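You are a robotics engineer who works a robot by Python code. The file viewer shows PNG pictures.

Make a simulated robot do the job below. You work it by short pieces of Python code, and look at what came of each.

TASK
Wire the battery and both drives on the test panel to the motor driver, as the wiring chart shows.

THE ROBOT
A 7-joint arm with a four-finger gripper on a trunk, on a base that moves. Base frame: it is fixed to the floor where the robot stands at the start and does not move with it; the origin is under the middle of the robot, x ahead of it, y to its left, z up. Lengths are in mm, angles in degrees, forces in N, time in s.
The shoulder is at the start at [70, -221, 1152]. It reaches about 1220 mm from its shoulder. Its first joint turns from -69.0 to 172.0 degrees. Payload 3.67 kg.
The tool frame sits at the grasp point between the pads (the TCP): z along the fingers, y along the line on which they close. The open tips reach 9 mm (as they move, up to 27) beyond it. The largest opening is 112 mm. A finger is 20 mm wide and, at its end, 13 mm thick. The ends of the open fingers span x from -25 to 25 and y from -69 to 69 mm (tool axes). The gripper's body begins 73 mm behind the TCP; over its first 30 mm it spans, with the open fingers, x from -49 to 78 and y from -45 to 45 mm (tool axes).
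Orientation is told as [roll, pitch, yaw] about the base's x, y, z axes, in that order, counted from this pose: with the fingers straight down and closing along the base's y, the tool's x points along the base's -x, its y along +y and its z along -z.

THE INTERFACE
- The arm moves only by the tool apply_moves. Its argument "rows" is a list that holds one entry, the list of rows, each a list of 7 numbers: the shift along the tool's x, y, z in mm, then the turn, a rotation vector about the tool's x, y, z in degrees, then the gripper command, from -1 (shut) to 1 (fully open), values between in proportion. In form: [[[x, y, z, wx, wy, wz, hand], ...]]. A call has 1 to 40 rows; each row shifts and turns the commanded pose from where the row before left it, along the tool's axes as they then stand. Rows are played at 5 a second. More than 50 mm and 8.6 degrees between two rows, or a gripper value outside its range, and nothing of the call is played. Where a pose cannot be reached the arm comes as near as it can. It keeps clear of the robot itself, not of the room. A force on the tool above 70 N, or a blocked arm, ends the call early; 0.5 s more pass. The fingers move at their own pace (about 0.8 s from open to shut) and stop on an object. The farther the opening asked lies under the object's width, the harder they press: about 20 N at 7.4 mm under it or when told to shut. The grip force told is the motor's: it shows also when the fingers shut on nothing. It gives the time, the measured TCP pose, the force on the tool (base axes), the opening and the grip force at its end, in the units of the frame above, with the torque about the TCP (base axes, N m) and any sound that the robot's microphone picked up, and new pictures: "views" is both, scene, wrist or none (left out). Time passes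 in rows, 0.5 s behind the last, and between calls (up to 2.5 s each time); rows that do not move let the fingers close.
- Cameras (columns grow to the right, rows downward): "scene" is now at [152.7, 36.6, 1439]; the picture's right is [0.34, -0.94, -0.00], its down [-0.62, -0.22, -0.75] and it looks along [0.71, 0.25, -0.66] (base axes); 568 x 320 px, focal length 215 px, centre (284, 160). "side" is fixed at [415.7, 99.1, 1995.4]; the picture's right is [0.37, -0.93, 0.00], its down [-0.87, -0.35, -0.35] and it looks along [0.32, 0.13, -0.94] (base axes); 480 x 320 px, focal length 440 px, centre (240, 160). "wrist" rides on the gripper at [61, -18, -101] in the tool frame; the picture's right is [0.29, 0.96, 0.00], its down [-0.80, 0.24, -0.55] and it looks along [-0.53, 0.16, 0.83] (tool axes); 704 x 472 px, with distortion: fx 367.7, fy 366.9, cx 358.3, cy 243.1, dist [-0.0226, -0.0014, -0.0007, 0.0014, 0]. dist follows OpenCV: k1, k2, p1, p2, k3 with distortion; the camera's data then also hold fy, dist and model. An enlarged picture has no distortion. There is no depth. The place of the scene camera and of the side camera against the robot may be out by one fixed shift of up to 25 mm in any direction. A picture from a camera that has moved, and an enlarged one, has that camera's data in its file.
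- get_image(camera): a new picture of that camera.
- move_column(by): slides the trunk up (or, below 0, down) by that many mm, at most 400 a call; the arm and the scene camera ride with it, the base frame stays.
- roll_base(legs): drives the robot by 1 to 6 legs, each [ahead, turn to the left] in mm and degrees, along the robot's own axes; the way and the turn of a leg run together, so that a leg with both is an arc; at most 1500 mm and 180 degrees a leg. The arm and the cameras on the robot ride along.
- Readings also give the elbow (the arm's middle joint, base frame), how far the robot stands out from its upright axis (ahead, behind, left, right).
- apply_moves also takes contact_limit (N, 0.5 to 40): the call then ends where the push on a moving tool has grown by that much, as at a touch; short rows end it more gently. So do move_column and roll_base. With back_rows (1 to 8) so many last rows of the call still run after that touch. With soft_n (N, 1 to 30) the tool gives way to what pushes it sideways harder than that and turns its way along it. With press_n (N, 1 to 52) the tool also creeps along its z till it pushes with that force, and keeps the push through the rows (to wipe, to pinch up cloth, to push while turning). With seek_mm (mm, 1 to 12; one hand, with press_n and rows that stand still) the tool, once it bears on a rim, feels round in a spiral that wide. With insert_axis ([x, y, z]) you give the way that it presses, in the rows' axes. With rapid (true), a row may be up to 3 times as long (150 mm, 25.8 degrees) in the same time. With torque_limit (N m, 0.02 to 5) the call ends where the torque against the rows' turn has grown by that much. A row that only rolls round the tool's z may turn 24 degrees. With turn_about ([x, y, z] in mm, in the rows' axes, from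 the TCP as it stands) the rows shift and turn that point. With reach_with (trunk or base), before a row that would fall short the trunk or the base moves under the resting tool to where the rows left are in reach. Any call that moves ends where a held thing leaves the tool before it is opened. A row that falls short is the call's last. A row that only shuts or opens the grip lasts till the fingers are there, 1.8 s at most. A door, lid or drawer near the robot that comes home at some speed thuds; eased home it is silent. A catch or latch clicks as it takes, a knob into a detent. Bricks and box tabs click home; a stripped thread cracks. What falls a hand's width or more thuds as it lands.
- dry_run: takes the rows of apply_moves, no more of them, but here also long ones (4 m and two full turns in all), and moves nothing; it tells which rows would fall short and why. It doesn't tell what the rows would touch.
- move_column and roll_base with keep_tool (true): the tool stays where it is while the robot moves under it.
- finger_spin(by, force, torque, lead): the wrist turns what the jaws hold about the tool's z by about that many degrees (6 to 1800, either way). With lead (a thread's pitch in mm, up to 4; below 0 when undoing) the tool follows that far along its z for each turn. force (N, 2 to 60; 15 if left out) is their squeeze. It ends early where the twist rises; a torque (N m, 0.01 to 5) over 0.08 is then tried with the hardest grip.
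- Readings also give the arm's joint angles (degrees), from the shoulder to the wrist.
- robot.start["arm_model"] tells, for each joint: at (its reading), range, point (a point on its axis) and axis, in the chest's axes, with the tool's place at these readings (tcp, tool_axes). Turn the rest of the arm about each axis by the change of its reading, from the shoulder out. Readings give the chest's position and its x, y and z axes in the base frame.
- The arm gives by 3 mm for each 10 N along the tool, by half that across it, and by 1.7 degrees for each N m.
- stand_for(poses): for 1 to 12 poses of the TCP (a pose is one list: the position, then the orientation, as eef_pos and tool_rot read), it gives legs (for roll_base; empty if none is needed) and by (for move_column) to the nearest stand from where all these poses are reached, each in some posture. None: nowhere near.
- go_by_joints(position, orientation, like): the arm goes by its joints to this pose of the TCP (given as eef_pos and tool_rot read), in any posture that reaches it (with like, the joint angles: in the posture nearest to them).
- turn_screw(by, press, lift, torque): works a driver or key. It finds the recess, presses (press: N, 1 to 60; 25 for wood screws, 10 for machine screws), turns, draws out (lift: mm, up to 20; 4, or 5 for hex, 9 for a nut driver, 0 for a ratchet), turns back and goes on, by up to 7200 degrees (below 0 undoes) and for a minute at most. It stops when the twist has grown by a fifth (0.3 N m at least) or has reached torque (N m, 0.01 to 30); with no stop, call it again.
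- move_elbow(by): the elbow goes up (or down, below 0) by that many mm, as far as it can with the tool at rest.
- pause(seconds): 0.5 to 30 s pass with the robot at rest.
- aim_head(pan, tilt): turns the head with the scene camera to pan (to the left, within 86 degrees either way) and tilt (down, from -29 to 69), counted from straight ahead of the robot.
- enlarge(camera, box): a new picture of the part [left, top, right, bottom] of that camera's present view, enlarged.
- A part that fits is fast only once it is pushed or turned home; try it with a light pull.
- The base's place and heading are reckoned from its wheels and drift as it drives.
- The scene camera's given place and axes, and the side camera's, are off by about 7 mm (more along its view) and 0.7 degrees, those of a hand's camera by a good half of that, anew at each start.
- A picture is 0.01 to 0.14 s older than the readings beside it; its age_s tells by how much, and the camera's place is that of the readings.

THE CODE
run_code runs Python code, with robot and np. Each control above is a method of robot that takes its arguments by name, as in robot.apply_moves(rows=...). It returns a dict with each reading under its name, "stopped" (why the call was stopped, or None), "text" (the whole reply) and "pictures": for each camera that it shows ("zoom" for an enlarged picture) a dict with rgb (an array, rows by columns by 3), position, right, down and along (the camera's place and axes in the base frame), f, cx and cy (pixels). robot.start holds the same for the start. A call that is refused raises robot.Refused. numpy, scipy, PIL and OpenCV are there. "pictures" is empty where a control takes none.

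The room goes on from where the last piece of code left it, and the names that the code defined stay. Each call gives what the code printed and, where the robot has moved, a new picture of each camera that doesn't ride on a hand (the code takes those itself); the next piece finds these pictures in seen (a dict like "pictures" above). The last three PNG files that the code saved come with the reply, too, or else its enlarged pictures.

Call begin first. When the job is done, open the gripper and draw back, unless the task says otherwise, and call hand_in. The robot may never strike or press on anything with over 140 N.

Request:
begin()

```text
The code runs in /workdir/runs/start0.
time: 0.0
eef_pos: [294.7, 327.2, 1350.5]
tool_rot: [-0.1, 0.1, 0.0]
wrist_force: [-0.7, 0.6, 0.6]
ft_torque: [0.02, -0.02, 0.01]
finger_gap: 111.9
gripper_force: 0.0
joint angles: [147.9, -3.7, 93.7, 95.6, 147.5, 84.1, -81.9]
elbow: [343.5, -151.1, 1592.5]
trunk travel left (down, up): [-600.0, 240.0]
robot x, y, heading: [3.0, -1.9, -0.1]
stands out: [428.0, 280.0, 405.0, 300.0]
chest position: [-0.7, -0.3, 1151.7]
chest axes: [[1.0, 0.0, -0.0001], [0.0, 1.0, 0.0001], [0.0001, -0.0001, 1.0]]
head pan, tilt: [19.7, 41.5]
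at 0 s; pictures: scene, side
```

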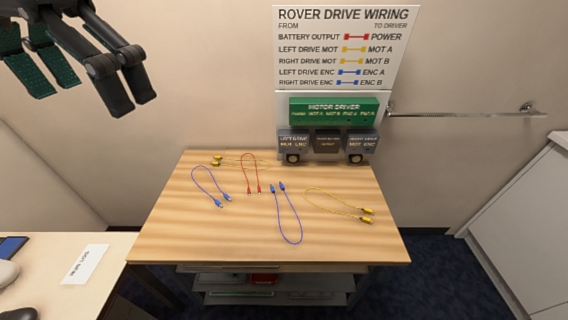

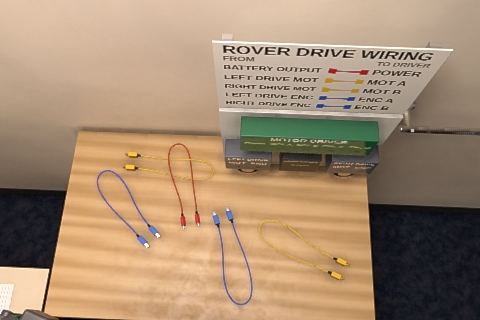

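```python
import numpy as np, cv2, os, json
from PIL import Image
print({k:(v if k not in('pictures','text') else '') for k,v in robot.start.items()})
def save(p,name):
    Image.fromarray(p['rgb']).save(name)
r=robot.enlarge(camera='scene',box=[264,85,394,175]); save(r['pictures']['zoom'],'a.png'); print({k:v for k,v in r['pictures']['zoom'].items() if k!='rgb'})
r=robot.enlarge(camera='side',box=[80,120,260,260]); save(r['pictures']['zoom'],'b.png')
r=robot.enlarge(camera='side',box=[200,180,380,320]); save(r['pictures']['zoom'],'c.png')
print(r['text'])
```

```text
{'stopped': None, 'text': '', 'time': 0.0, 'eef_pos': [294.7, 327.2, 1350.5], 'tool_rot': [-0.1, 0.1, 0.0], 'wrist_force': [-0.7, 0.6, 0.6], 'ft_torque': [0.02, -0.02, 0.01], 'finger_gap': 111.9, 'gripper_force': 0.0, 'joint angles': [147.9, -3.7, 93.7, 95.6, 147.5, 84.1, -81.9], 'elbow': [343.5, -151.1, 1592.5], 'trunk travel left (down, up)': [-600.0, 240.0], 'robot x, y, heading': [3.0, -1.9, -0.1], 'stands out': [428.0, 280.0, 405.0, 300.0], 'chest position': [-0.7, -0.3, 1151.7], 'chest axes': [[1.0, 0.0, -0.0001], [0.0, 1.0, 0.0001], [0.0001, -0.0001, 1.0]], 'head pan, tilt': [19.7, 41.5], 'pictures': '', 'arm_model': {'at': [147.86, -3.69, 93.67, 95.59, 147.5, 84.1, -81.92], 'range': [[-66.0, 170.0], [-23.0, 147.0], [-147.0, 147.0], [2.0, 144.0], [-164.0, 164.0], [-115.0, 115.0], [-172.0, 172.0]], 'point': [[69.9, -136.1, 0.1], [69.9, -221.4, 0.1], [152.7, -211.4, 131.9], [342.7, -151.5, 438.8], [340.2, 5.6, 453.7], [294.6, 327.1, 420.2], [294.6, 327.1, 365.2]], 'axis': [[0.0, -1.0, 0.0001], [0.8468, 0.0, -0.5319], [0.5308, 0.0644, 0.845], [-0.8429, -0.0639, 0.5343], [-0.1397, 0.9849, -0.1026], [-0.9901, -0.1404, -0.0002], [0.0002, 0.0002, -1.0]], 'slides': [False, False, False, False, False, False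, False], 'tcp': [294.7, 327.1, 198.7], 'tool_axes': [[-1.0, 0.0001, -0.0002], [0.0001, 1.0, 0.0002], [0.0002, 0.0002, -1.0]]}}
{'position': array([ 152.7,   36.6, 1439. ]), 'right': array([ 3.369e-01, -9.415e-01, -1.000e-04]), 'down': array([-0.6239, -0.2232, -0.749 ]), 'along': array([ 0.7052,  0.2524, -0.6626]), 'f': 765.5, 'cx': 124.0, 'cy': 266.7, 'age_s': 0.085}
2.29 times; it has an f, cx and cy of its own
at 0 s; pictures: a.png, b.png, c.png
```

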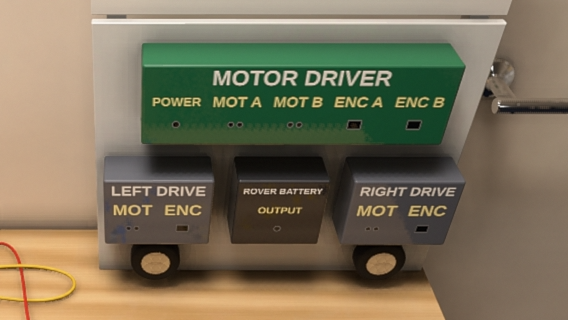

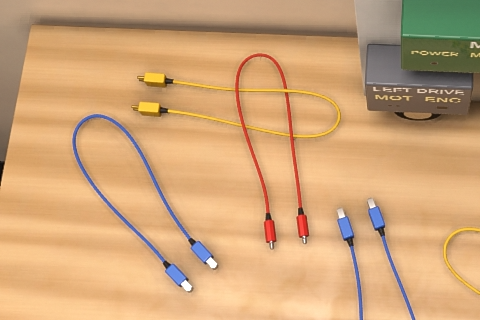

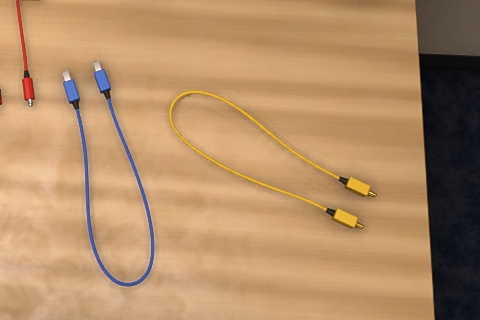

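```python
r=robot.enlarge(camera='scene',box=[260,0,430,96]); save(r['pictures']['zoom'],'a.png')
r=robot.enlarge(camera='scene',box=[274,100,334,160]); save(r['pictures']['zoom'],'b.png')
r=robot.enlarge(camera='scene',box=[324,100,384,160]); save(r['pictures']['zoom'],'c.png')
S0=robot.start['pictures']
for k,v in S0.items(): print(k,{a:b for a,b in v.items() if a!='rgb'})
```

```text
scene {'position': array([ 152.7,   36.6, 1439. ]), 'right': array([ 3.369e-01, -9.415e-01, -1.000e-04]), 'down': array([-0.6239, -0.2232, -0.749 ]), 'along': array([ 0.7052,  0.2524, -0.6626]), 'f': 215.3, 'cx': 284.0, 'cy': 160.0, 'age_s': 0.085}
wrist {'position': array([ 233.1,  309. , 1451.5]), 'right': array([-0.2878,  0.9577,  0.0017]), 'down': array([0.7974, 0.2386, 0.5543]), 'along': array([ 0.5304,  0.1609, -0.8324]), 'f': 367.7, 'cx': 358.3, 'cy': 243.1, 'fy': 366.9, 'dist': array([-0.0226, -0.0014, -0.0007,  0.0014,  0.    ]), 'model': 'radial', 'age_s': 0.103}
side {'position': array([ 415.7,   99.1, 1995.4]), 'right': array([ 0.3736, -0.9276,  0.    ]), 'down': array([-0.869 , -0.35  , -0.3499]), 'along': array([ 0.3246,  0.1307, -0.9368]), 'f': 439.6, 'cx': 240.0, 'cy': 160.0, 'age_s': 0.083}
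at 0 s; pictures: a.png, b.png, c.png
```

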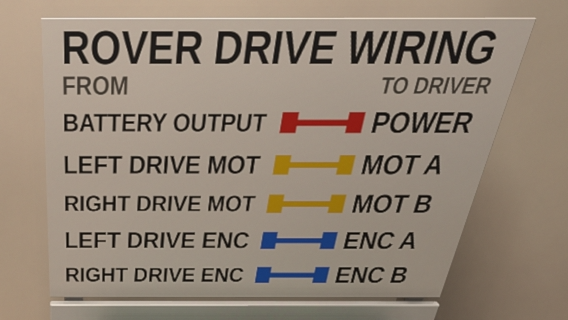

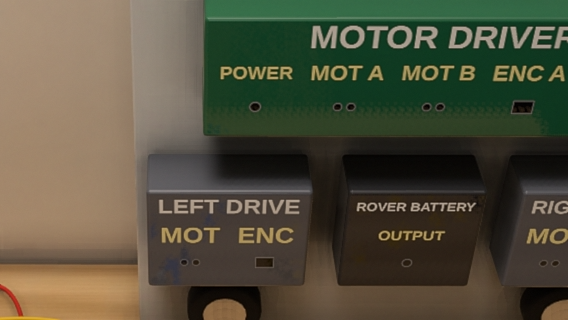

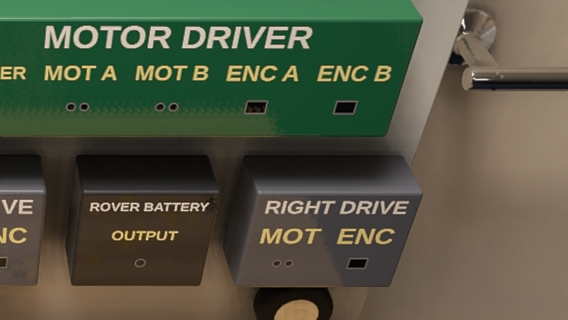

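```python
from scipy.spatial.transform import Rotation as Rot
def ray(p,u,v):
    x=(u-p['cx'])/p['f']; y=(v-p['cy'])/p.get('fy',p['f'])
    if 'dist' in p and p['dist'] is not None:
        K=np.array([[p['f'],0,p['cx']],[0,p.get('fy',p['f']),p['cy']],[0,0,1]])
        x,y=cv2.undistortPoints(np.array([[[u,v]]],float),K,np.array(p['dist'],float))[0,0]
    d=np.array(p['along'])+x*np.array(p['right'])+y*np.array(p['down'])
    return np.array(p['position'],float),d/np.linalg.norm(d)
def tri(*obs):
    A=np.zeros((3,3));b=np.zeros(3);rs=[]
    for p,u,v in obs:
        o,d=ray(p,u,v);M=np.eye(3)-np.outer(d,d);A+=M;b+=M@o;rs.append((o,M))
    X=np.linalg.solve(A,b)
    return X,[round(float(np.linalg.norm(M@(X-o))),2) for o,M in rs]
def onz(p,u,v,z):
    o,d=ray(p,u,v);return o+d*(z-o[2])/d[2]
def onplane(p,u,v,P,n):
    o,d=ray(p,u,v);return o+d*((np.array(P)-o)@n)/(d@n)
def proj(p,X):
    X=np.array(X,float)-p['position']
    c=np.array([X@p['right'],X@p['down'],X@p['along']])
    if 'dist' in p and p['dist'] is not None:
        K=np.array([[p['f'],0,p['cx']],[0,p.get('fy',p['f']),p['cy']],[0,0,1]])
        return cv2.projectPoints(c[None],np.zeros(3),np.zeros(3),K,np.array(p['dist'],float))[0][0,0]
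    return np.array([p['cx']+p['f']*c[0]/c[2],p['cy']+p['f']*c[1]/c[2]])
np.set_printoptions(precision=2,suppress=True,linewidth=150)
sc,sd=S0['scene'],S0['side']
print('tableBL',tri((sc,185,150),(sd,78,131)))
print('red1',tri((sc,248.5,190),(sd,183,221)))
print('red2',tri((sc,259.5,189),(sd,197.5,219)))
print('blue',tri((sc,218,203),(sd,143,241)))
print('blue',tri((sc,272.5,188),(sd,216,218)))
print('yel',tri((sc,366,220),(sd,336,275)))
print('yel',tri((sc,216,163),(sd,131,167)))
print('chartTL',tri((sc,272,5),(sd,212,41)))
print('chartTR',tri((sc,421,5),(sd,453,49)))
print('greenTL front',tri((sc,289,104),(sd,241,137)))
print('greenTR front',tri((sc,380,104),(sd,380,143)))
for n,(u,v) in dict(FL=(127,261),FR=(410,262),BL=(185,150)).items(): print(n,onz(sc,u,v,750))
Image.fromarray(S0['wrist']['rgb']).save('a.png')
```

```text
tableBL (array([735.57, 741.54, 805.82]), [3.28, 3.28])
red1 (array([600.55, 337.76, 828.  ]), [1.25, 1.25])
red2 (array([620.96, 303.59, 824.75]), [2.0, 2.0])
blue (array([512.75, 413.99, 824.78]), [2.1, 2.1])
blue (array([641.77, 258.81, 825.25]), [1.26, 1.26])
yel (array([619.85, -85.  , 822.07]), [2.35, 2.35])
yel (array([687.67, 536.42, 827.44]), [3.2, 3.2])
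chartTL (array([ 816.19,  310.11, 1366.97]), [1.39, 1.39])
chartTR (array([ 952.88,  -71.87, 1366.79]), [0.28, 0.28])
greenTL front (array([ 774.53,  241.42, 1106.7 ]), [0.19, 0.19])
greenTR front (array([ 874.52,  -43.6 , 1107.51]), [2.66, 2.66])
FL [266.08 603.52 750.  ]
FR [ 563.58 -237.2   750.  ]
BL [788.47 800.15 750.  ]
at 0 s; pictures: a.png
```

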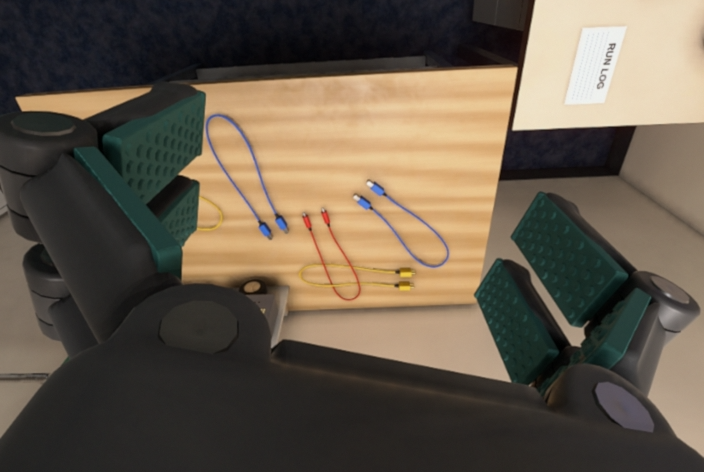

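```python
R0=np.diag([-1.,1,-1])
def Rof(rpy): return Rot.from_euler('xyz',rpy,degrees=True).as_matrix()@R0
def rpyof(R): return Rot.from_matrix(R@R0.T).as_euler('xyz',degrees=True)
ST={'r':robot.start,'hand':1.0}
def upd(r):
    if 'eef_pos' in r: ST['r']=r
    return r
def cur():
    r=ST['r']; return np.array(r['eef_pos'],float),Rof(r['tool_rot'])
def brief(r=None):
    r=r or ST['r']
    print('t',r.get('time'),'pos',r['eef_pos'],'rot',r['tool_rot'],'F',r['wrist_force'],'T',r['ft_torque'],'gap',r['finger_gap'],r['gripper_force'],'J',r['joint angles'],'elb',r['elbow'],'STOP' if r['stopped'] else '',r['stopped'] or '')
def mkrows(p0,Ra,p1,Rb,hand,step=35,ang=7,nmin=1):
    rv=Rot.from_matrix(Ra.T@Rb).as_rotvec()
    n=max(nmin,int(np.ceil(np.linalg.norm(p1-p0)/step)),int(np.ceil(np.degrees(np.linalg.norm(rv))/ang)))
    rows=[];R=Ra.copy();d=(p1-p0)/n
    for i in range(n):
        rows.append([*map(float,R.T@d),*map(float,np.degrees(rv)/n),float(hand)])
        R=R@Rot.from_rotvec(rv/n).as_matrix()
    return rows
def moveto(p=None,R=None,hand=None,step=35,ang=7,views=None,quiet=False,check=True,**kw):
    p0,Ra=cur()
    p=p0 if p is None else np.array(p,float); R=Ra if R is None else R
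    if hand is not None: ST['hand']=hand
    rows=mkrows(p0,Ra,p,R,ST['hand'],step,ang)
    for i in range(0,len(rows),40):
        a=dict(rows=[rows[i:i+40]],**kw)
        if views: a['views']=views
        r=upd(robot.apply_moves(**a))
        if r['stopped']: break
    if not quiet or r['stopped']: brief(r)
    e=np.linalg.norm(np.array(r['eef_pos'])-p)
    if e>4 and not r['stopped']: print('  !! off by',e, r['text'])
    return r
def dry(p,R):
    p0,Ra=cur()
    r=robot.dry_run(rows=[mkrows(p0,Ra,np.array(p,float),R,ST['hand'],100,20)]); return r['text']
def wr(name=None):
    r=robot.get_image(camera='wrist'); p=r['pictures']['wrist']
    if name: save(p,name)
    return p
def zoom(cam,box,name=None):
    p=robot.enlarge(camera=cam,box=[int(round(b)) for b in box])['pictures']['zoom']
    if name: save(p,name)
    return p
print(dry([520,300,1050],Rof([0,0,19.5])))
```

```text
every row is in reach
at 0 s; pictures: scene, side
```

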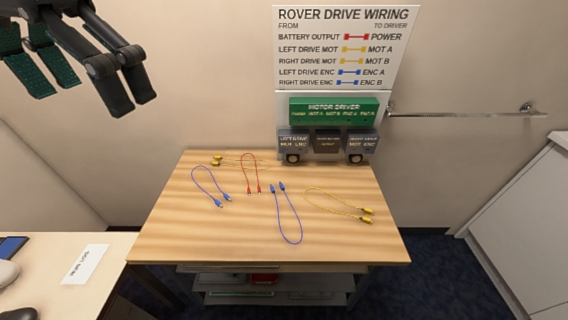

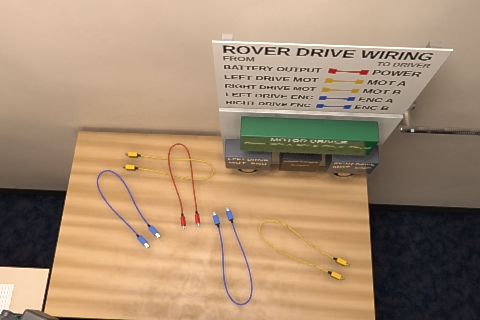

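```python
moveto([520,300,1000],Rof([0,0,19.5]))
p=wr('a.png'); W1=p
zoom('scene',[180,60,330,210],'b.png')
```

```text
t 2.9 pos [519.1, 300.0, 1000.9] rot [0.0, 0.1, 19.7] F [0.8, 0.4, 0.3] T [0.02, -0.01, 0.01] gap 111.9 0.1 J [119.0, -4.1, 72.2, 101.1, 116.9, 67.3, -104.5] elb [524.5, -152.0, 1390.7]
at 3 s; pictures: scene, side, a.png, b.png
```

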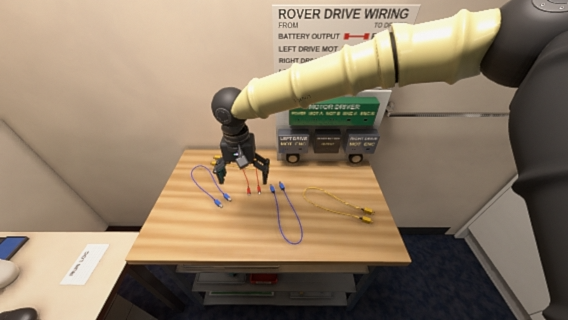

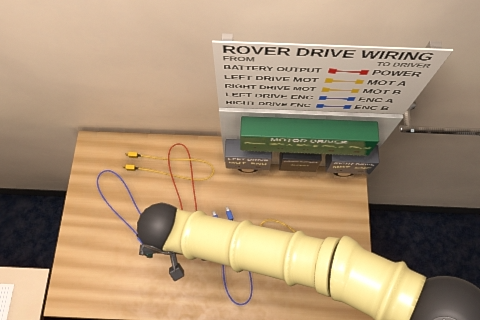

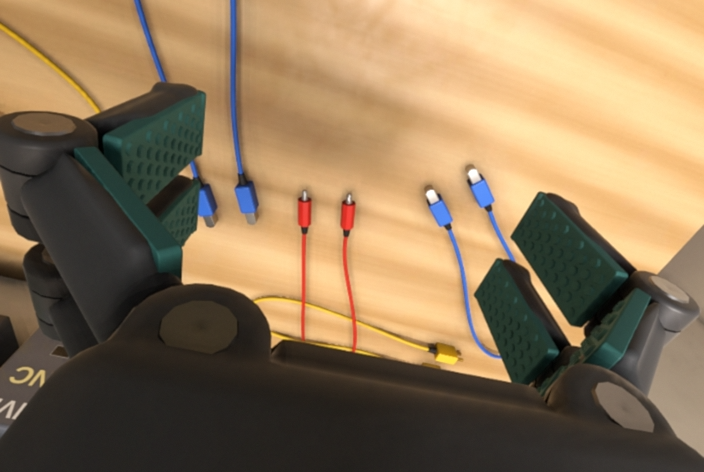

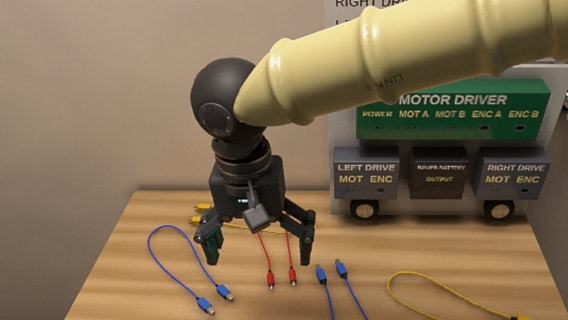

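```python
zoom('wrist',[170,160,380,250],'a.png');zoom('wrist',[400,150,520,240],'b.png');zoom('wrist',[400,320,500,385],'c.png')
```

```text
at 3 s; pictures: a.png, b.png, c.png
```

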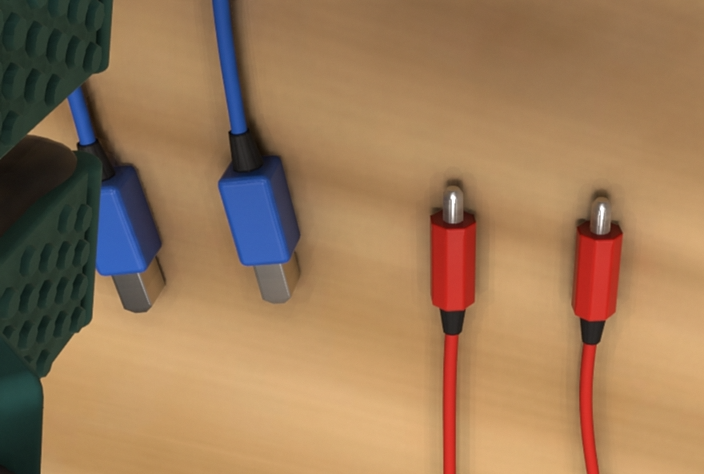

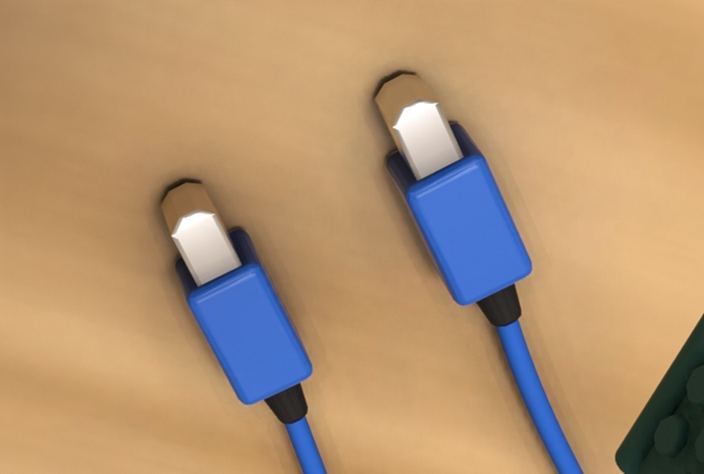

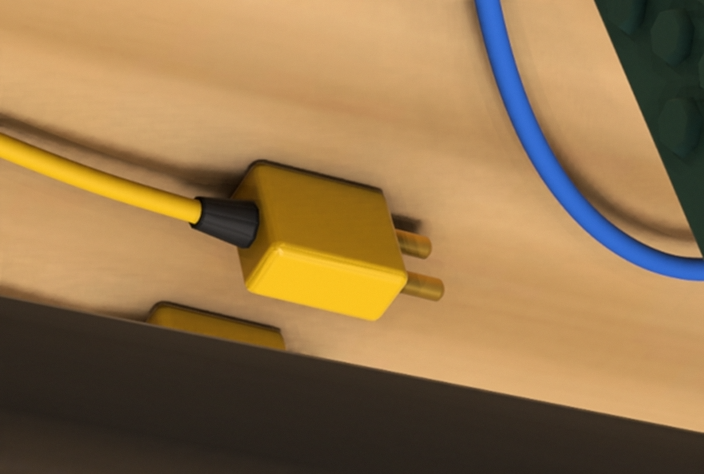

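```python
phi=19.5
def setphi(a):
    global phi,E1,E2,TF
    phi=a;E1=np.array([np.cos(np.radians(a)),np.sin(np.radians(a)),0]);E2=np.array([-E1[1],E1[0],0]);TF=np.array([E1,E2,[0,0,1]]).T
setphi(19.5)
def B(a,b=None,c=None): return TF@np.array(a if b is None else [a,b,c],float)
def Tb(X): return TF.T@np.array(X,float)
P0=B(811,0,0)
for n,(u,v) in dict(pw=(294.2,113.8),encB=(371.6,113.8),lmot=(285,142.5),renc=(374,142.8)).items(): print(n,Tb(onplane(sc,u,v,P0,E1)))
print(Tb(cur()[0]))
print(dry(B(660,-100,1020),Rof([0,-50,phi])))
print(Rof([0,-50,0]))
```

```text
pw [ 811.    -49.09 1070.29]
encB [ 811.   -312.79 1070.75]
lmot [811.   -18.06 948.23]
renc [ 811.   -355.02  947.61]
[ 589.47  109.51 1000.9 ]
every row is in reach
[[-0.64  0.    0.77]
 [ 0.    1.    0.  ]
 [-0.77  0.   -0.64]]
at 3 s; pictures: scene, side
```

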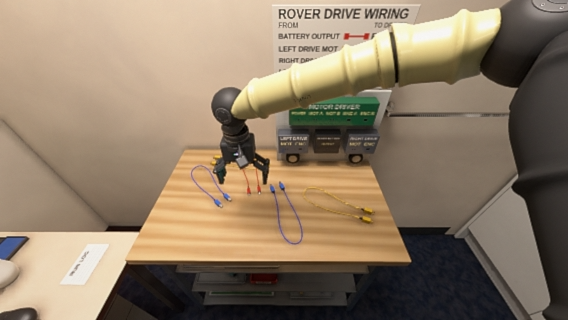

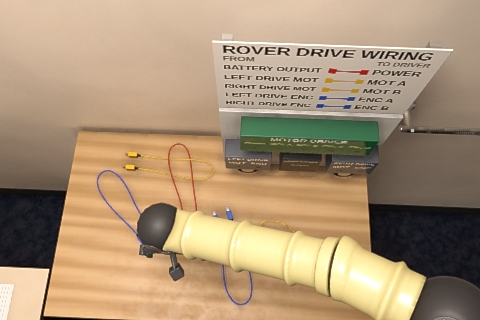

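```python
moveto(B(660,-110,1020),Rof([0,-52,phi]))
V1=wr('a.png')
```

```text
t 5.0 pos [658.6, 117.9, 1021.9] rot [0.3, -52.3, 19.3] F [0.3, 0.4, 0.2] T [0.03, 0.03, 0.01] gap 111.9 0.0 J [128.0, 14.4, 54.0, 127.7, 44.0, 56.5, -63.2] elb [484.6, -321.6, 1450.2]
at 5 s; pictures: scene, side, a.png
```

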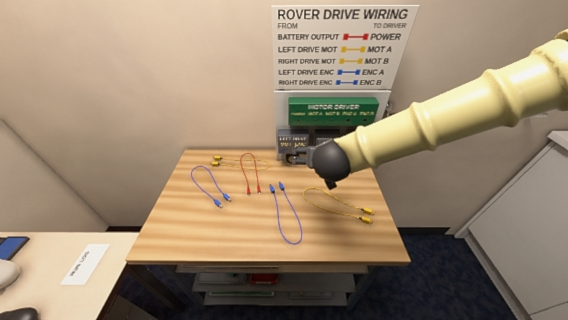

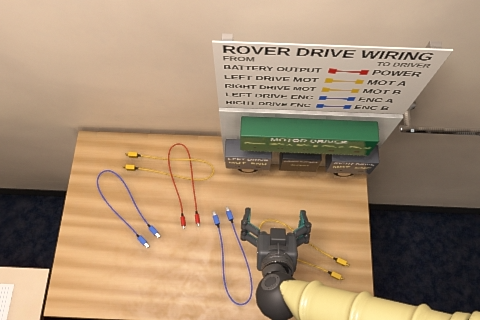

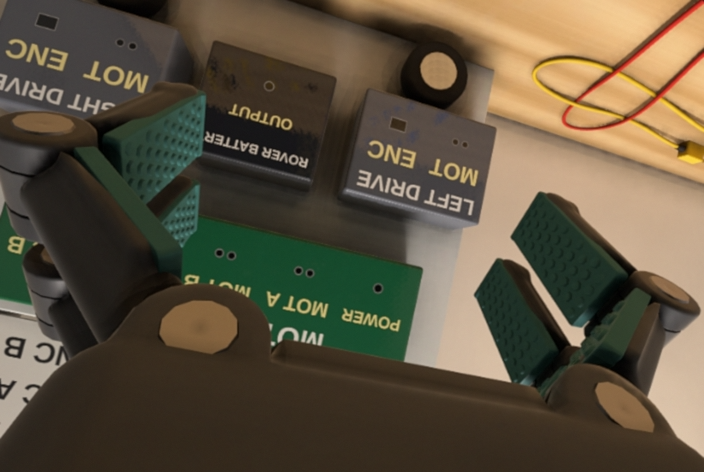

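```python
moveto(B(720,-50,960),Rof([0,-52,phi]))
V2=wr('a.png')
uv=proj(V2,B(811,-18,948)); print(uv)
uv2=proj(V2,B(811,-75,948)); print(uv2)
```

```text
t 6.1 pos [698.0, 190.2, 955.5] rot [-0.1, -52.1, 19.4] F [-0.6, 0.1, 0.5] T [-0.01, -0.02, -0.01] gap 111.9 0.0 J [120.6, 5.2, 53.5, 116.9, 42.1, 56.6, -61.6] elb [527.1, -240.2, 1396.1]  
  !! off by 6.008643579596115 time: 6.1
eef_pos: [698.0, 190.2, 955.5]
tool_rot: [-0.1, -52.1, 19.4]
wrist_force: [-0.6, 0.1, 0.5]
ft_torque: [-0.01, -0.02, -0.01]
finger_gap: 111.9
gripper_force: 0.0
joint angles: [120.6, 5.2, 53.5, 116.9, 42.1, 56.6, -61.6]
elbow: [527.1, -240.2, 1396.1]
joints allow a turn about the tool's z of: [330.0, -80.0]
trunk travel left (down, up): [-600.0, 240.0]
robot x, y, heading: [3.0, -1.9, -0.1]
stands out: [742.0, 280.0, 300.0, 333.0]
chest position: [-0.6, -1.1, 1152.0]
chest axes: [[1.0, -0.0003, 0.0001], [0.0003, 1.0, 0.0002], [-0.0001, -0.0002, 1.0]]
head pan, tilt: [19.7, 41.5]
[393.99 247.08]
[297.94 222.68]
at 6 s; pictures: scene, side, a.png
```

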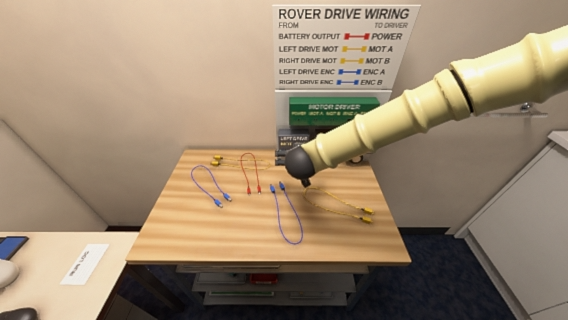

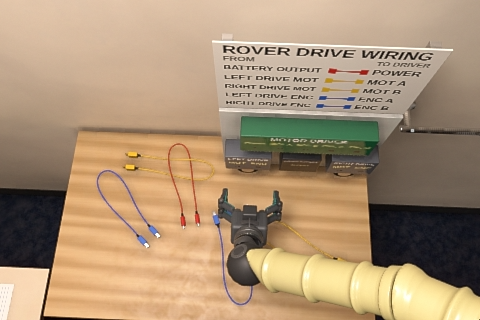

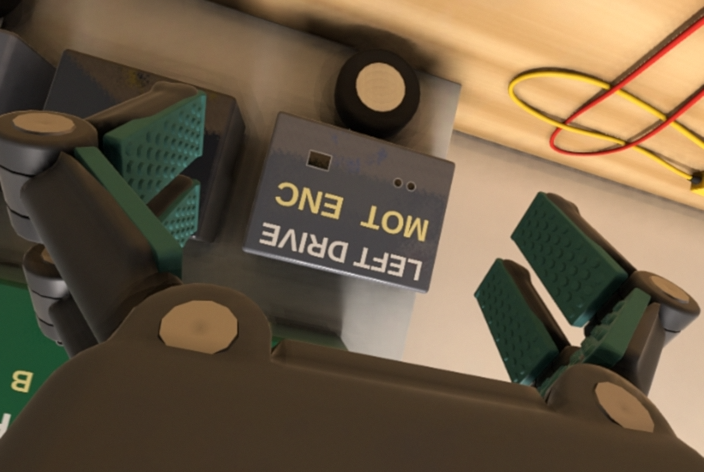

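```python
def settle(n=2,**kw):
    return upd(robot.apply_moves(rows=[[[0,0,0,0,0,0,float(ST['hand'])]]*n],**kw))
def moveto(p=None,R=None,hand=None,step=35,ang=7,quiet=False,ns=3,fix=0,**kw):
    p0,Ra=cur()
    p=p0 if p is None else np.array(p,float); R=Ra if R is None else R
    if hand is not None: ST['hand']=hand
    rows=mkrows(p0,Ra,p,R,ST['hand'],step,ang)+[[0,0,0,0,0,0,float(ST['hand'])]]*ns
    for i in range(0,len(rows),40):
        r=upd(robot.apply_moves(rows=[rows[i:i+40]],**kw))
        if r['stopped']: break
    e=np.linalg.norm(np.array(r['eef_pos'])-p); ea=np.degrees(Rot.from_matrix(cur()[1].T@R).magnitude())
    if fix and not r['stopped'] and (e>0.35 or ea>0.25) and e<8: return moveto(p,R,quiet=quiet,fix=fix-1,ns=ns,**kw)
    if not quiet or r['stopped']: brief(r)
    if (e>4 or ea>2) and not r['stopped']: print('  !! off by',e,ea, r['text'])
    return r
settle();brief()
V2=wr()
Z2a=zoom('wrist',[290,140,350,180],'a.png');Z2b=zoom('wrist',[375,165,435,205],'b.png')
print(Tb(tri((V1,398,124),(V2,319.5,160))[0]),tri((V1,398,124),(V2,319.5,160))[1])
print({k:v for k,v in Z2a.items() if k!='rgb'},Z2a['rgb'].shape)
```

```text
t 6.7 pos [698.5, 190.6, 955.9] rot [0.0, -52.1, 19.4] F [-0.7, -0.3, 0.5] T [-0.02, -0.01, 0.01] gap 111.9 0.0 J [120.6, 5.2, 53.5, 116.9, 42.0, 56.5, -61.7] elb [528.2, -239.3, 1398.3]  
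[828.25 -71.58 904.72] [0.16, 0.16]
{'position': array([593.4, 133.8, 970.1]), 'right': array([-0.48,  0.84, -0.23]), 'down': array([-0.03,  0.24,  0.97]), 'along': array([ 0.87,  0.48, -0.09]), 'f': 4298.6, 'cx': 801.3, 'cy': 1211.8, 'age_s': 0.082} (474, 704, 3)
at 7 s; pictures: scene, side, a.png, b.png
```

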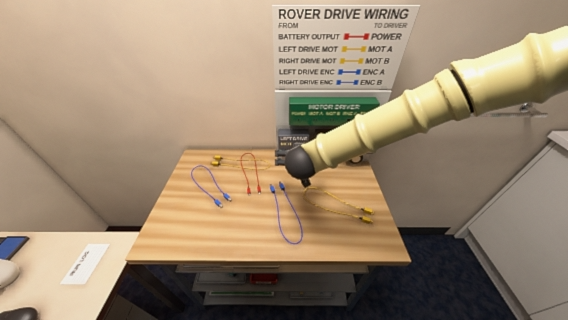

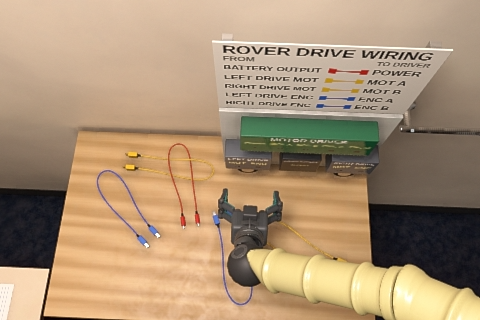

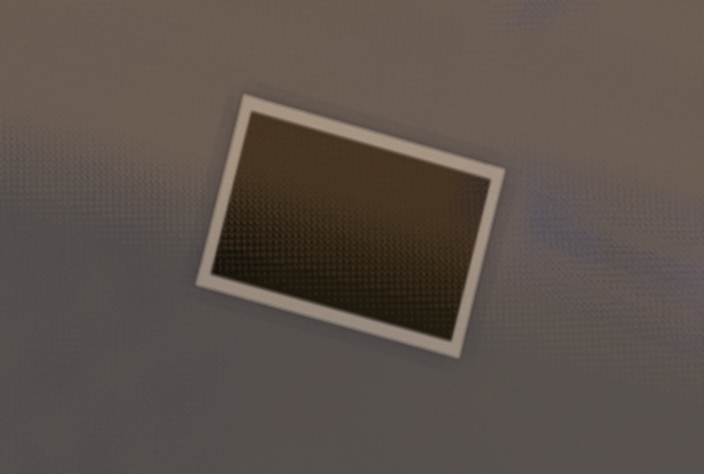

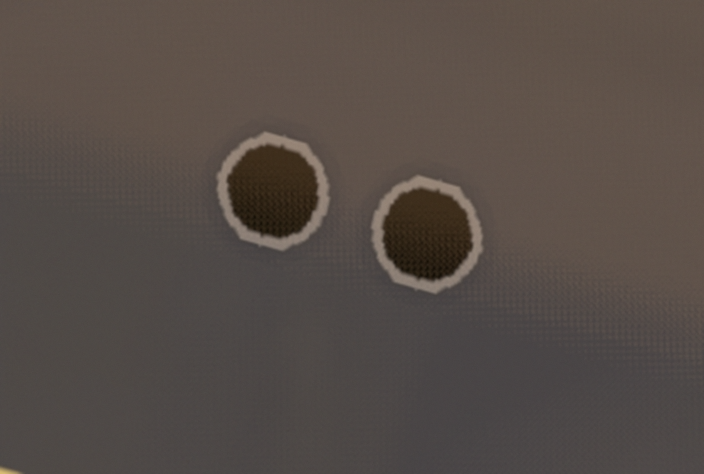

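```python
def wr(name=None):
    r=robot.get_image(camera='wrist'); p=r['pictures']['wrist']; p['tp'],p['tR']=cur()
    if name: save(p,name)
    return p
def zoom(cam,box,name=None):
    p=robot.enlarge(camera=cam,box=[int(round(b)) for b in box])['pictures']['zoom']; p['tp'],p['tR']=cur()
    if name: save(p,name)
    return p
V2=wr()
moveto(B(640,-150,1040),Rof([0,-52,phi])); V3=wr('a.png')
moveto(B(640,-290,1040),Rof([0,-52,phi])); V4=wr('b.png')
moveto(B(720,-290,960),Rof([0,-52,phi])); V5=wr('c.png')
```

```text
t 8.6 pos [652.0, 71.7, 1041.7] rot [0.0, -52.1, 19.4] F [0.6, 0.0, -0.2] T [0.0, 0.02, 0.01] gap 111.9 0.1 J [131.8, 19.7, 52.4, 131.5, 45.0, 54.6, -65.5] elb [457.7, -369.6, 1469.4]  
t 10.3 pos [697.9, -61.2, 1041.3] rot [0.1, -51.6, 19.3] F [-0.2, 0.1, -0.7] T [0.0, 0.0, -0.02] gap 111.9 0.1 J [135.0, 34.4, 42.1, 131.8, 40.1, 44.3, -75.5] elb [403.6, -493.8, 1445.0]  
t 11.9 pos [774.8, -32.2, 958.3] rot [0.0, -52.0, 19.4] F [0.1, -1.1, 0.3] T [0.0, -0.03, 0.0] gap 111.9 0.0 J [122.3, 29.5, 43.8, 120.6, 32.0, 43.3, -73.1] elb [476.0, -455.2, 1379.2]
at 12 s; pictures: scene, side, a.png, b.png, c.png
```

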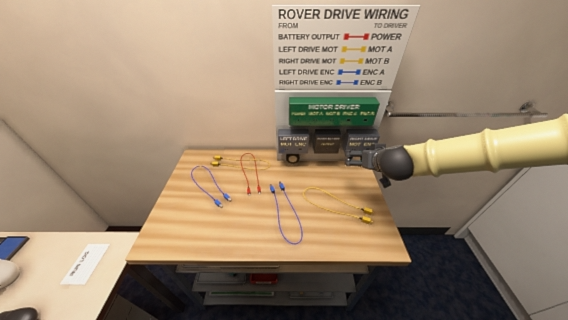

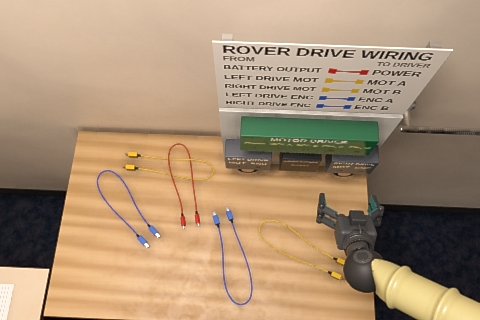

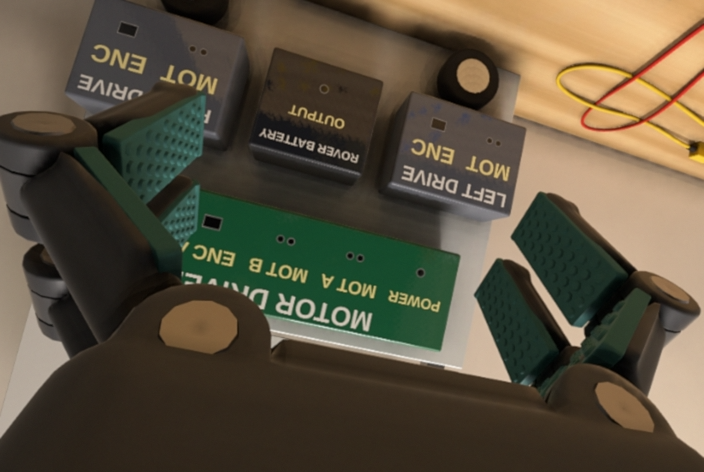

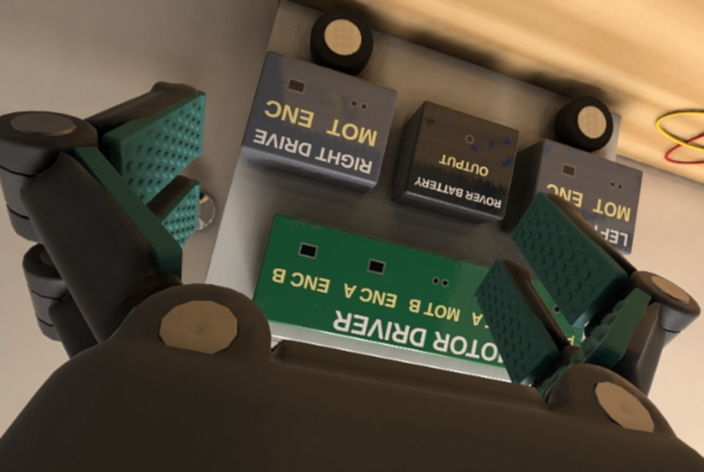

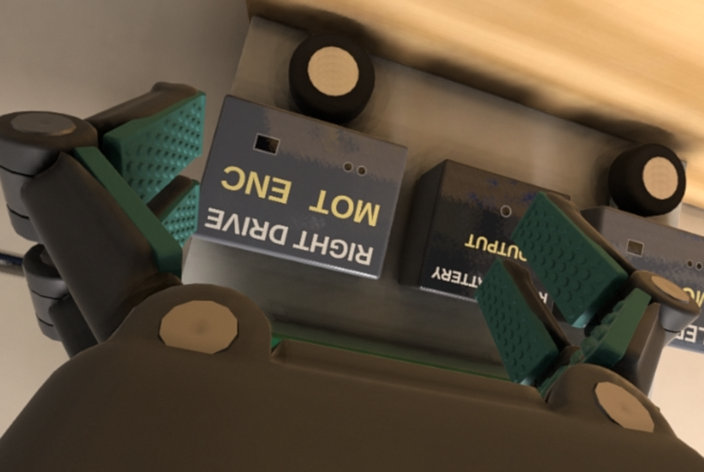

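```python
obs=dict(
LMOT=[(V2,404.5,185),(V3,493.5,142),(V4,616,184.5),(V5,694,264)],
LENC=[(V2,319.5,160),(V3,439,125),(V4,568.5,170),(V5,635,247.5)],
BAT=[(V3,323.5,89),(V4,469.5,139),(V5,506,211)],
RMOT=[(V3,198.5,51),(V4,359,105),(V5,355,169)],
RENC=[(V3,127.5,29),(V4,296.5,86),(V5,266.5,143.5)],
PWR=[(V3,420,272.5),(V4,556.5,309)],
MOTB=[(V3,285.5,240),(V4,440,281.5)],
ENCA=[(V3,212,222),(V4,376,267)],
)
for k,o in obs.items():
    X,e=tri(*o); print(k,Tb(X),e)
print(Tb(onplane(V3,355,257,B(830,0,0),E1)),Tb(onplane(V4,309,250,B(830,0,0),E1)))
for V in (V1,V2,V3,V4,V5):
    if 'tp' in V:
        print(V['tR'].T@(V['position']-V['tp']), (V['tR'].T@np.array([V['right'],V['down'],V['along']]).T).T.ravel()*100)
```

```text
LMOT [829.44 -15.32 904.07] [0.77, 0.65, 1.69, 0.35]
LENC [828.89 -71.22 904.46] [0.46, 1.15, 1.24, 0.55]
BAT [ 828.17 -178.32  904.99] [0.68, 1.21, 0.57]
RMOT [ 828.76 -284.68  905.07] [0.7, 1.39, 0.89]
RENC [ 826.94 -340.55  905.56] [0.63, 1.1, 0.9]
PWR [ 830.69  -57.48 1038.76] [0.89, 0.89]
MOTB [ 830.34 -177.56 1038.98] [1.02, 1.02]
ENCA [ 829.07 -237.58 1039.37] [0.74, 0.74]
[ 830.   -117.35 1040.  ] [ 830.   -296.55 1037.75]
[  61.28  -18.66 -101.83] [ 28.86  95.75   0.1  -79.73  24.09 -55.32 -53.    15.88  83.3 ]
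[  61.02  -17.13 -102.97] [ 28.87  95.74   0.13 -79.67  24.1  -55.44 -53.1   15.9   83.23]
[ 62.58 -16.97 -99.91] [ 28.78  95.77  -0.24 -79.79  23.84 -55.36 -52.96  16.13  83.27]
[  60.71  -20.17 -101.1 ] [ 28.82  95.76  -0.12 -79.69  23.92 -55.47 -53.09  16.08  83.2 ]
at 12 s; pictures: none, as the robot has not moved
```

```python
r=robot.get_image(camera='wrist'); print(r.keys()); print(r['text'])
for i in range(6):
    r=settle(2,views='wrist'); p=r['pictures']['wrist']; print(r['time'],r['eef_pos'],r['tool_rot'],p['position'],p['along']*100,r['chest position'],r['joint angles'])
for i in range(8):
    r=upd(robot.apply_moves(rows=[[[0,1,0,0,0,0,1]]+[[0,0,0,0,0,0,1]]*4],views='wrist')); p=r['pictures']['wrist']; print(r['time'],Tb(r['eef_pos']),r['tool_rot'],Tb(p['position']),p['along']*100,r['chest position'])
```

```text
dict_keys(['stopped', 'text', 'taken', 'pictures'])
taken
12.4 [774.8, -32.2, 958.3] [0.0, -52.0, 19.4] [671.1 -90.1 972.7] [87.34 47.79 -9.39] [-0.4, -0.2, 1151.2] [122.3, 29.5, 43.8, 120.6, 32.0, 43.4, -73.1]
12.9 [774.9, -32.3, 958.3] [0.0, -52.0, 19.4] [671.2 -90.2 972.7] [87.34 47.78 -9.39] [-0.4, -0.2, 1151.2] [122.3, 29.5, 43.8, 120.6, 32.0, 43.4, -73.1]
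13.4 [774.9, -32.3, 958.3] [0.0, -52.0, 19.4] [671.2 -90.2 972.7] [87.34 47.78 -9.39] [-0.4, -0.2, 1151.2] [122.3, 29.5, 43.8, 120.6, 32.0, 43.4, -73.1]
13.9 [774.9, -32.3, 958.3] [0.0, -52.0, 19.4] [671.2 -90.2 972.7] [87.34 47.79 -9.39] [-0.4, -0.2, 1151.2] [122.3, 29.5, 43.8, 120.6, 32.0, 43.4, -73.1]
14.4 [774.9, -32.3, 958.3] [0.0, -52.0, 19.4] [671.2 -90.2 972.7] [87.34 47.79 -9.39] [-0.4, -0.2, 1151.2] [122.3, 29.5, 43.8, 120.6, 32.0, 43.4, -73.1]
14.9 [774.9, -32.3, 958.3] [0.0, -52.0, 19.4] [671.2 -90.2 972.7] [87.34 47.79 -9.39] [-0.4, -0.2, 1151.2] [122.3, 29.5, 43.8, 120.6, 32.0, 43.4, -73.1]
16.0 [ 722.51 -289.48  957.2 ] [0.0, -52.0, 19.4] [ 603.5 -307.7  972.1] [87.42 47.64 -9.4 ] [-0.4, -0.2, 1151.2]
17.1 [ 723.06 -285.54  957.7 ] [0.0, -52.0, 19.4] [ 603.58 -305.4   970.2 ] [87.39 47.69 -9.36] [-0.3, -0.2, 1151.2]
18.2 [ 722.5  -284.71  959.3 ] [0.0, -52.0, 19.4] [ 604.84 -303.93  972.  ] [87.41 47.65 -9.4 ] [-0.4, -0.2, 1151.2]
19.3 [ 722.09 -283.18  957.7 ] [0.0, -52.0, 19.4] [ 604.33 -302.37  973.3 ] [87.32 47.82 -9.4 ] [-0.4, -0.2, 1151.2]
20.4 [ 722.42 -282.24  957.9 ] [0.0, -52.0, 19.4] [ 603.58 -301.79  971.5 ] [87.36 47.76 -9.35] [-0.4, -0.2, 1151.2]
21.5 [ 721.4  -283.04  959.4 ] [0.0, -52.0, 19.4] [ 605.48 -301.51  971.6 ] [87.38 47.73 -9.31] [-0.4, -0.2, 1151.2]
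22.6 [ 722.9 -280.6  959.2] [0.0, -52.0, 19.4] [ 604.38 -299.84  973.3 ] [87.39 47.69 -9.38] [-0.4, -0.2, 1151.2]
23.7 [ 723.31 -278.84  959.4 ] [0.0, -52.0, 19.4] [ 603.91 -297.56  973.2 ] [87.37 47.73 -9.4 ] [-0.4, -0.2, 1151.2]
at 24 s; pictures: scene, side
```

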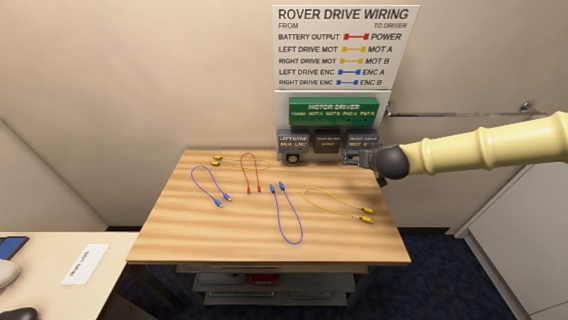

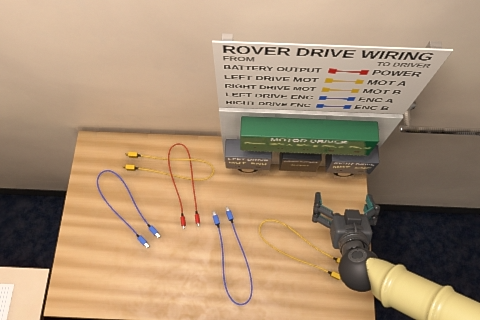

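```python
moveto(B(560,0,1150),Rof([0,-10,phi]))
print(dry([430,230,1330],Rof([0,0,35+90])))
print(dry([430,230,1330],Rof([0,0,35-90])))
```

```text
t 26.8 pos [528.7, 184.8, 1147.1] rot [-0.3, -10.2, 19.9] F [-0.6, 0.0, -0.2] T [-0.02, -0.02, 0.02] gap 111.9 0.1 J [140.4, 8.8, 67.5, 112.8, 125.1, 61.2, -111.9] elb [412.8, -269.5, 1541.7]  
would fall short: row 5, 6 (row 5: joint 6, 7 at its end (1 is at the shoulder); short by 6.0 mm and 3.0 degrees; another posture of the arm reaches the last pose; with reach_with the robot looks for a place from which the rows are in reach)
every row is in reach
at 27 s; pictures: scene, side
```

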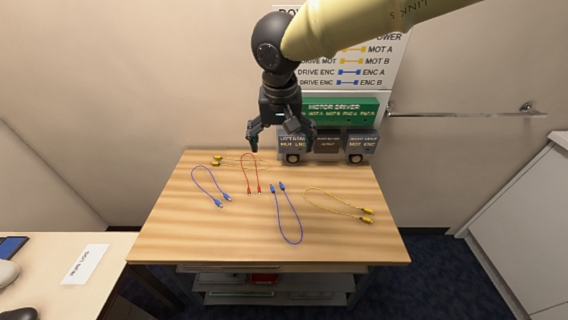

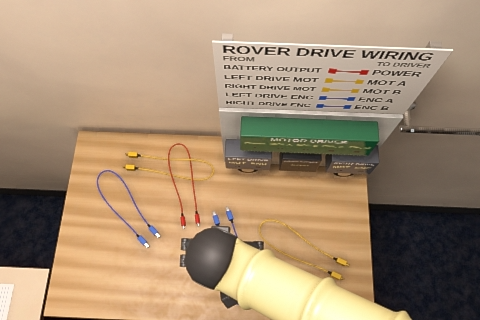

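```python
moveto([430,230,1330],Rof([0,0,35-90]),hand=-0.75,ns=5)
r=upd(robot.aim_head(pan=35,tilt=5)); G1=r['pictures']['scene']; print({k:v for k,v in G1.items() if k!='rgb'})
uv=proj(G1,cur()[0]); print(uv)
G1z=zoom('scene',[uv[0]-200,uv[1]-190,uv[0]+200,uv[1]+35],'a.png')
G1y=zoom('scene',[uv[0]-80,uv[1]-65,uv[0]+80,uv[1]+25],'b.png')
wr('c.png')
```

```text
t 30.0 pos [428.1, 229.6, 1330.3] rot [0.2, 0.0, -55.2] F [-0.1, -0.2, -0.3] T [-0.03, -0.03, 0.01] gap 14.0 0.1 J [146.3, 6.7, 81.4, 99.8, 145.3, 82.6, -40.2] elb [363.7, -245.1, 1583.7]  
{'position': array([ 152.6,   71.4, 1515.9]), 'right': array([ 0.57, -0.82, -0.  ]), 'down': array([-0.07, -0.05, -1.  ]), 'along': array([ 0.82,  0.57, -0.09]), 'f': 215.3, 'cx': 284.0, 'cy': 160.0, 'age_s': 0.094}
[302.51 261.62]
at 31 s; pictures: scene, side, a.png, b.png, c.png
```

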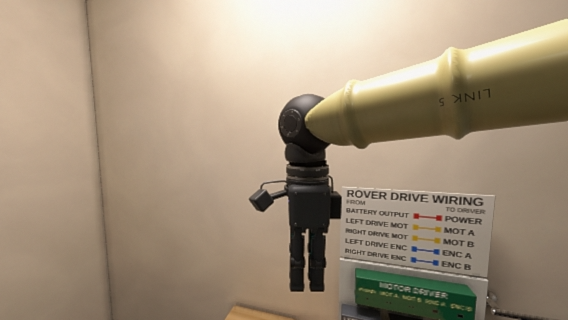

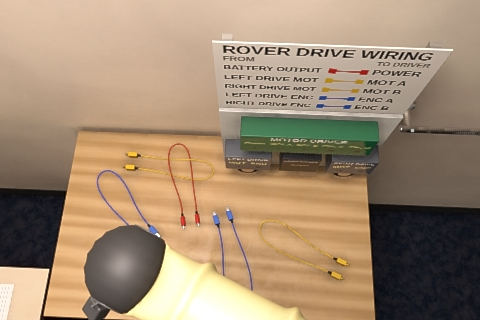

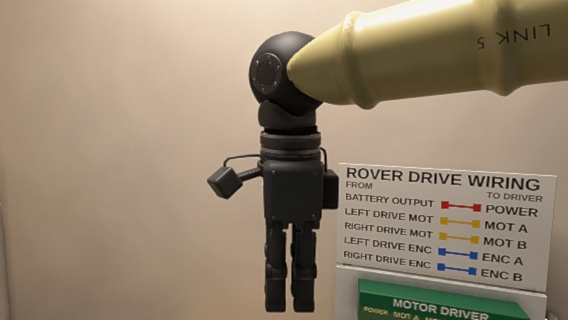

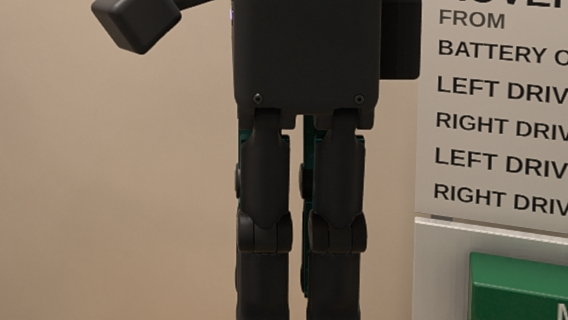

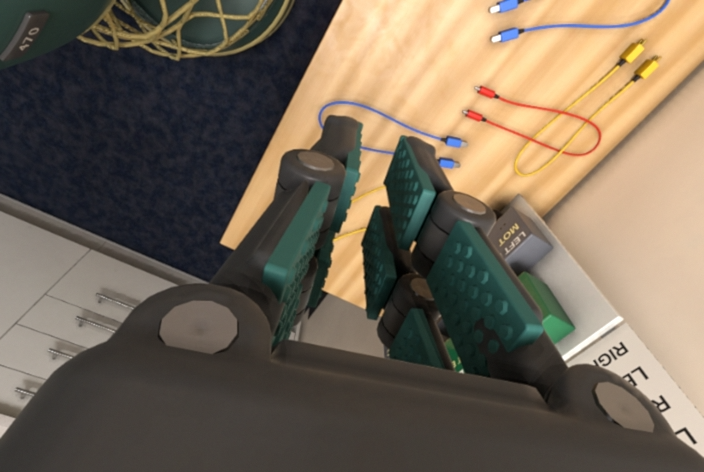

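```python
moveto([440,272,1400],Rof([0,0,35-90]),ns=4)
r=upd(robot.aim_head(pan=35,tilt=15)); G1=r['pictures']['scene']
def toolrect(p,x0,x1,z0,z1,s,y=0,name=None,grid=10,axis='xz'):
    tp,tR=p['tp'],p['tR']
    xs=np.arange(x0,x1,1/s);zs=np.arange(z0,z1,1/s)
    X,Z=np.meshgrid(xs,zs)
    L=np.stack([X,0*X+y,Z],-1) if axis=='xz' else np.stack([0*X+y,X,Z],-1)
    W=L@tR.T+tp-p['position']
    c=W@np.array([p['right'],p['down'],p['along']]).T
    u=p['cx']+p['f']*c[...,0]/c[...,2]-.5;v=p['cy']+p['f']*c[...,1]/c[...,2]-.5
    im=cv2.remap(p['rgb'],u.astype('f4'),v.astype('f4'),cv2.INTER_LINEAR)
    im=(255*(im/255.)**0.6).astype('u1')
    for x in range(int(np.ceil(x0/grid))*grid,x1,grid):
        cv2.line(im,(int((x-x0)*s),0),(int((x-x0)*s),8),(255,0,0),1);cv2.putText(im,str(x),(int((x-x0)*s)-8,20),0,.35,(255,0,0))
    for z in range(int(np.ceil(z0/grid))*grid,z1,grid):
        cv2.line(im,(0,int((z-z0)*s)),(8,int((z-z0)*s)),(255,0,0),1);cv2.putText(im,str(z),(10,int((z-z0)*s)+4),0,.35,(255,0,0))
    if name: Image.fromarray(im).save(name)
    return im
uv=proj(G1,cur()[0]); print(uv)
Gz=zoom('scene',[uv[0]-180,uv[1]-170,uv[0]+180,uv[1]+33]); toolrect(Gz,-100,110,-290,50,2.2,name='a.png',grid=20)
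Gy=zoom('scene',[uv[0]-60,uv[1]-40,uv[0]+60,uv[1]+28]); toolrect(Gy,-50,50,-50,40,7,y=15,name='b.png')
print(cur()[1].T@(G1['position']-cur()[0]))
```

```text
t 32.9 pos [441.3, 272.9, 1401.5] rot [-0.4, 0.2, -55.2] F [-0.2, 0.2, -0.3] T [0.0, -0.03, 0.0] gap 14.0 0.1 J [144.6, 1.7, 86.5, 86.8, 144.8, 92.2, -40.5] elb [373.4, -201.2, 1574.5]  
[284.78 159.43]
Traceback (most recent call last):
  File "code16", line 21, in <module>
    Gz=zoom('scene',[uv[0]-180,uv[1]-170,uv[0]+180,uv[1]+33]); toolrect(Gz,-100,110,-290,50,2.2,name='a.png',grid=20)
  File "code11", line 7, in zoom
    p=robot.enlarge(camera=cam,box=[int(round(b)) for b in box])['pictures']['zoom']; p['tp'],p['tR']=cur()
      ~~~~~~~~~~~~~^^^^^^^^^^^^^^^^^^^^^^^^^^^^^^^^^^^^^^^^^^^^^
Refused: -11 is not a number from 0 to 320
at 34 s; pictures: scene, side
```

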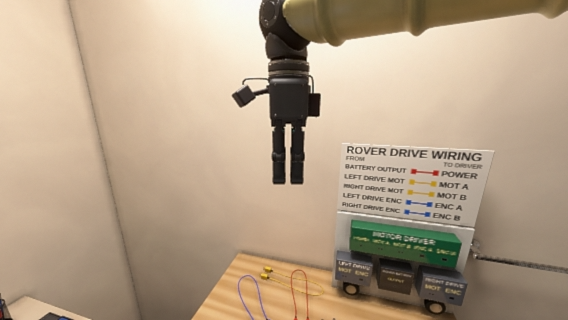

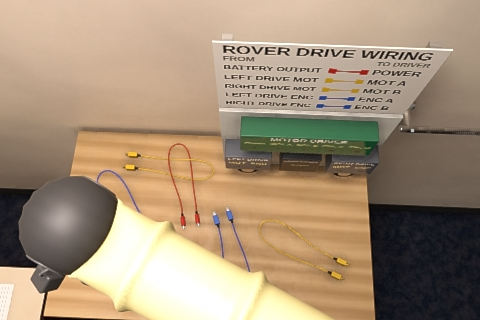

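```python
SZ=dict(scene=(568,320),side=(480,320),wrist=(704,472))
def zoom(cam,box,name=None):
    W,H=SZ[cam]; b=np.array(box,float)
    for i,L in ((0,W),(1,H)):
        if b[i]<0: b[i+2]-=b[i]; b[i]=0
        if b[i+2]>L: b[i]-=b[i+2]-L; b[i+2]=L
        b[i]=max(b[i],0)
    p=robot.enlarge(camera=cam,box=[int(round(x)) for x in b])['pictures']['zoom']; p['tp'],p['tR']=cur()
    if name: save(p,name)
    return p
Gz=zoom('scene',[uv[0]-170,0,uv[0]+170,192]); toolrect(Gz,-100,110,-260,50,2.2,name='a.png',grid=20)
Gy=zoom('scene',[uv[0]-60,uv[1]-35,uv[0]+60,uv[1]+33]); toolrect(Gy,-50,50,-50,50,7,y=-15,name='b.png')
print(cur()[1].T@(G1['position']-cur()[0]))
```

```text
[   0.34 -352.33  -90.94]
at 34 s; pictures: a.png, b.png
```

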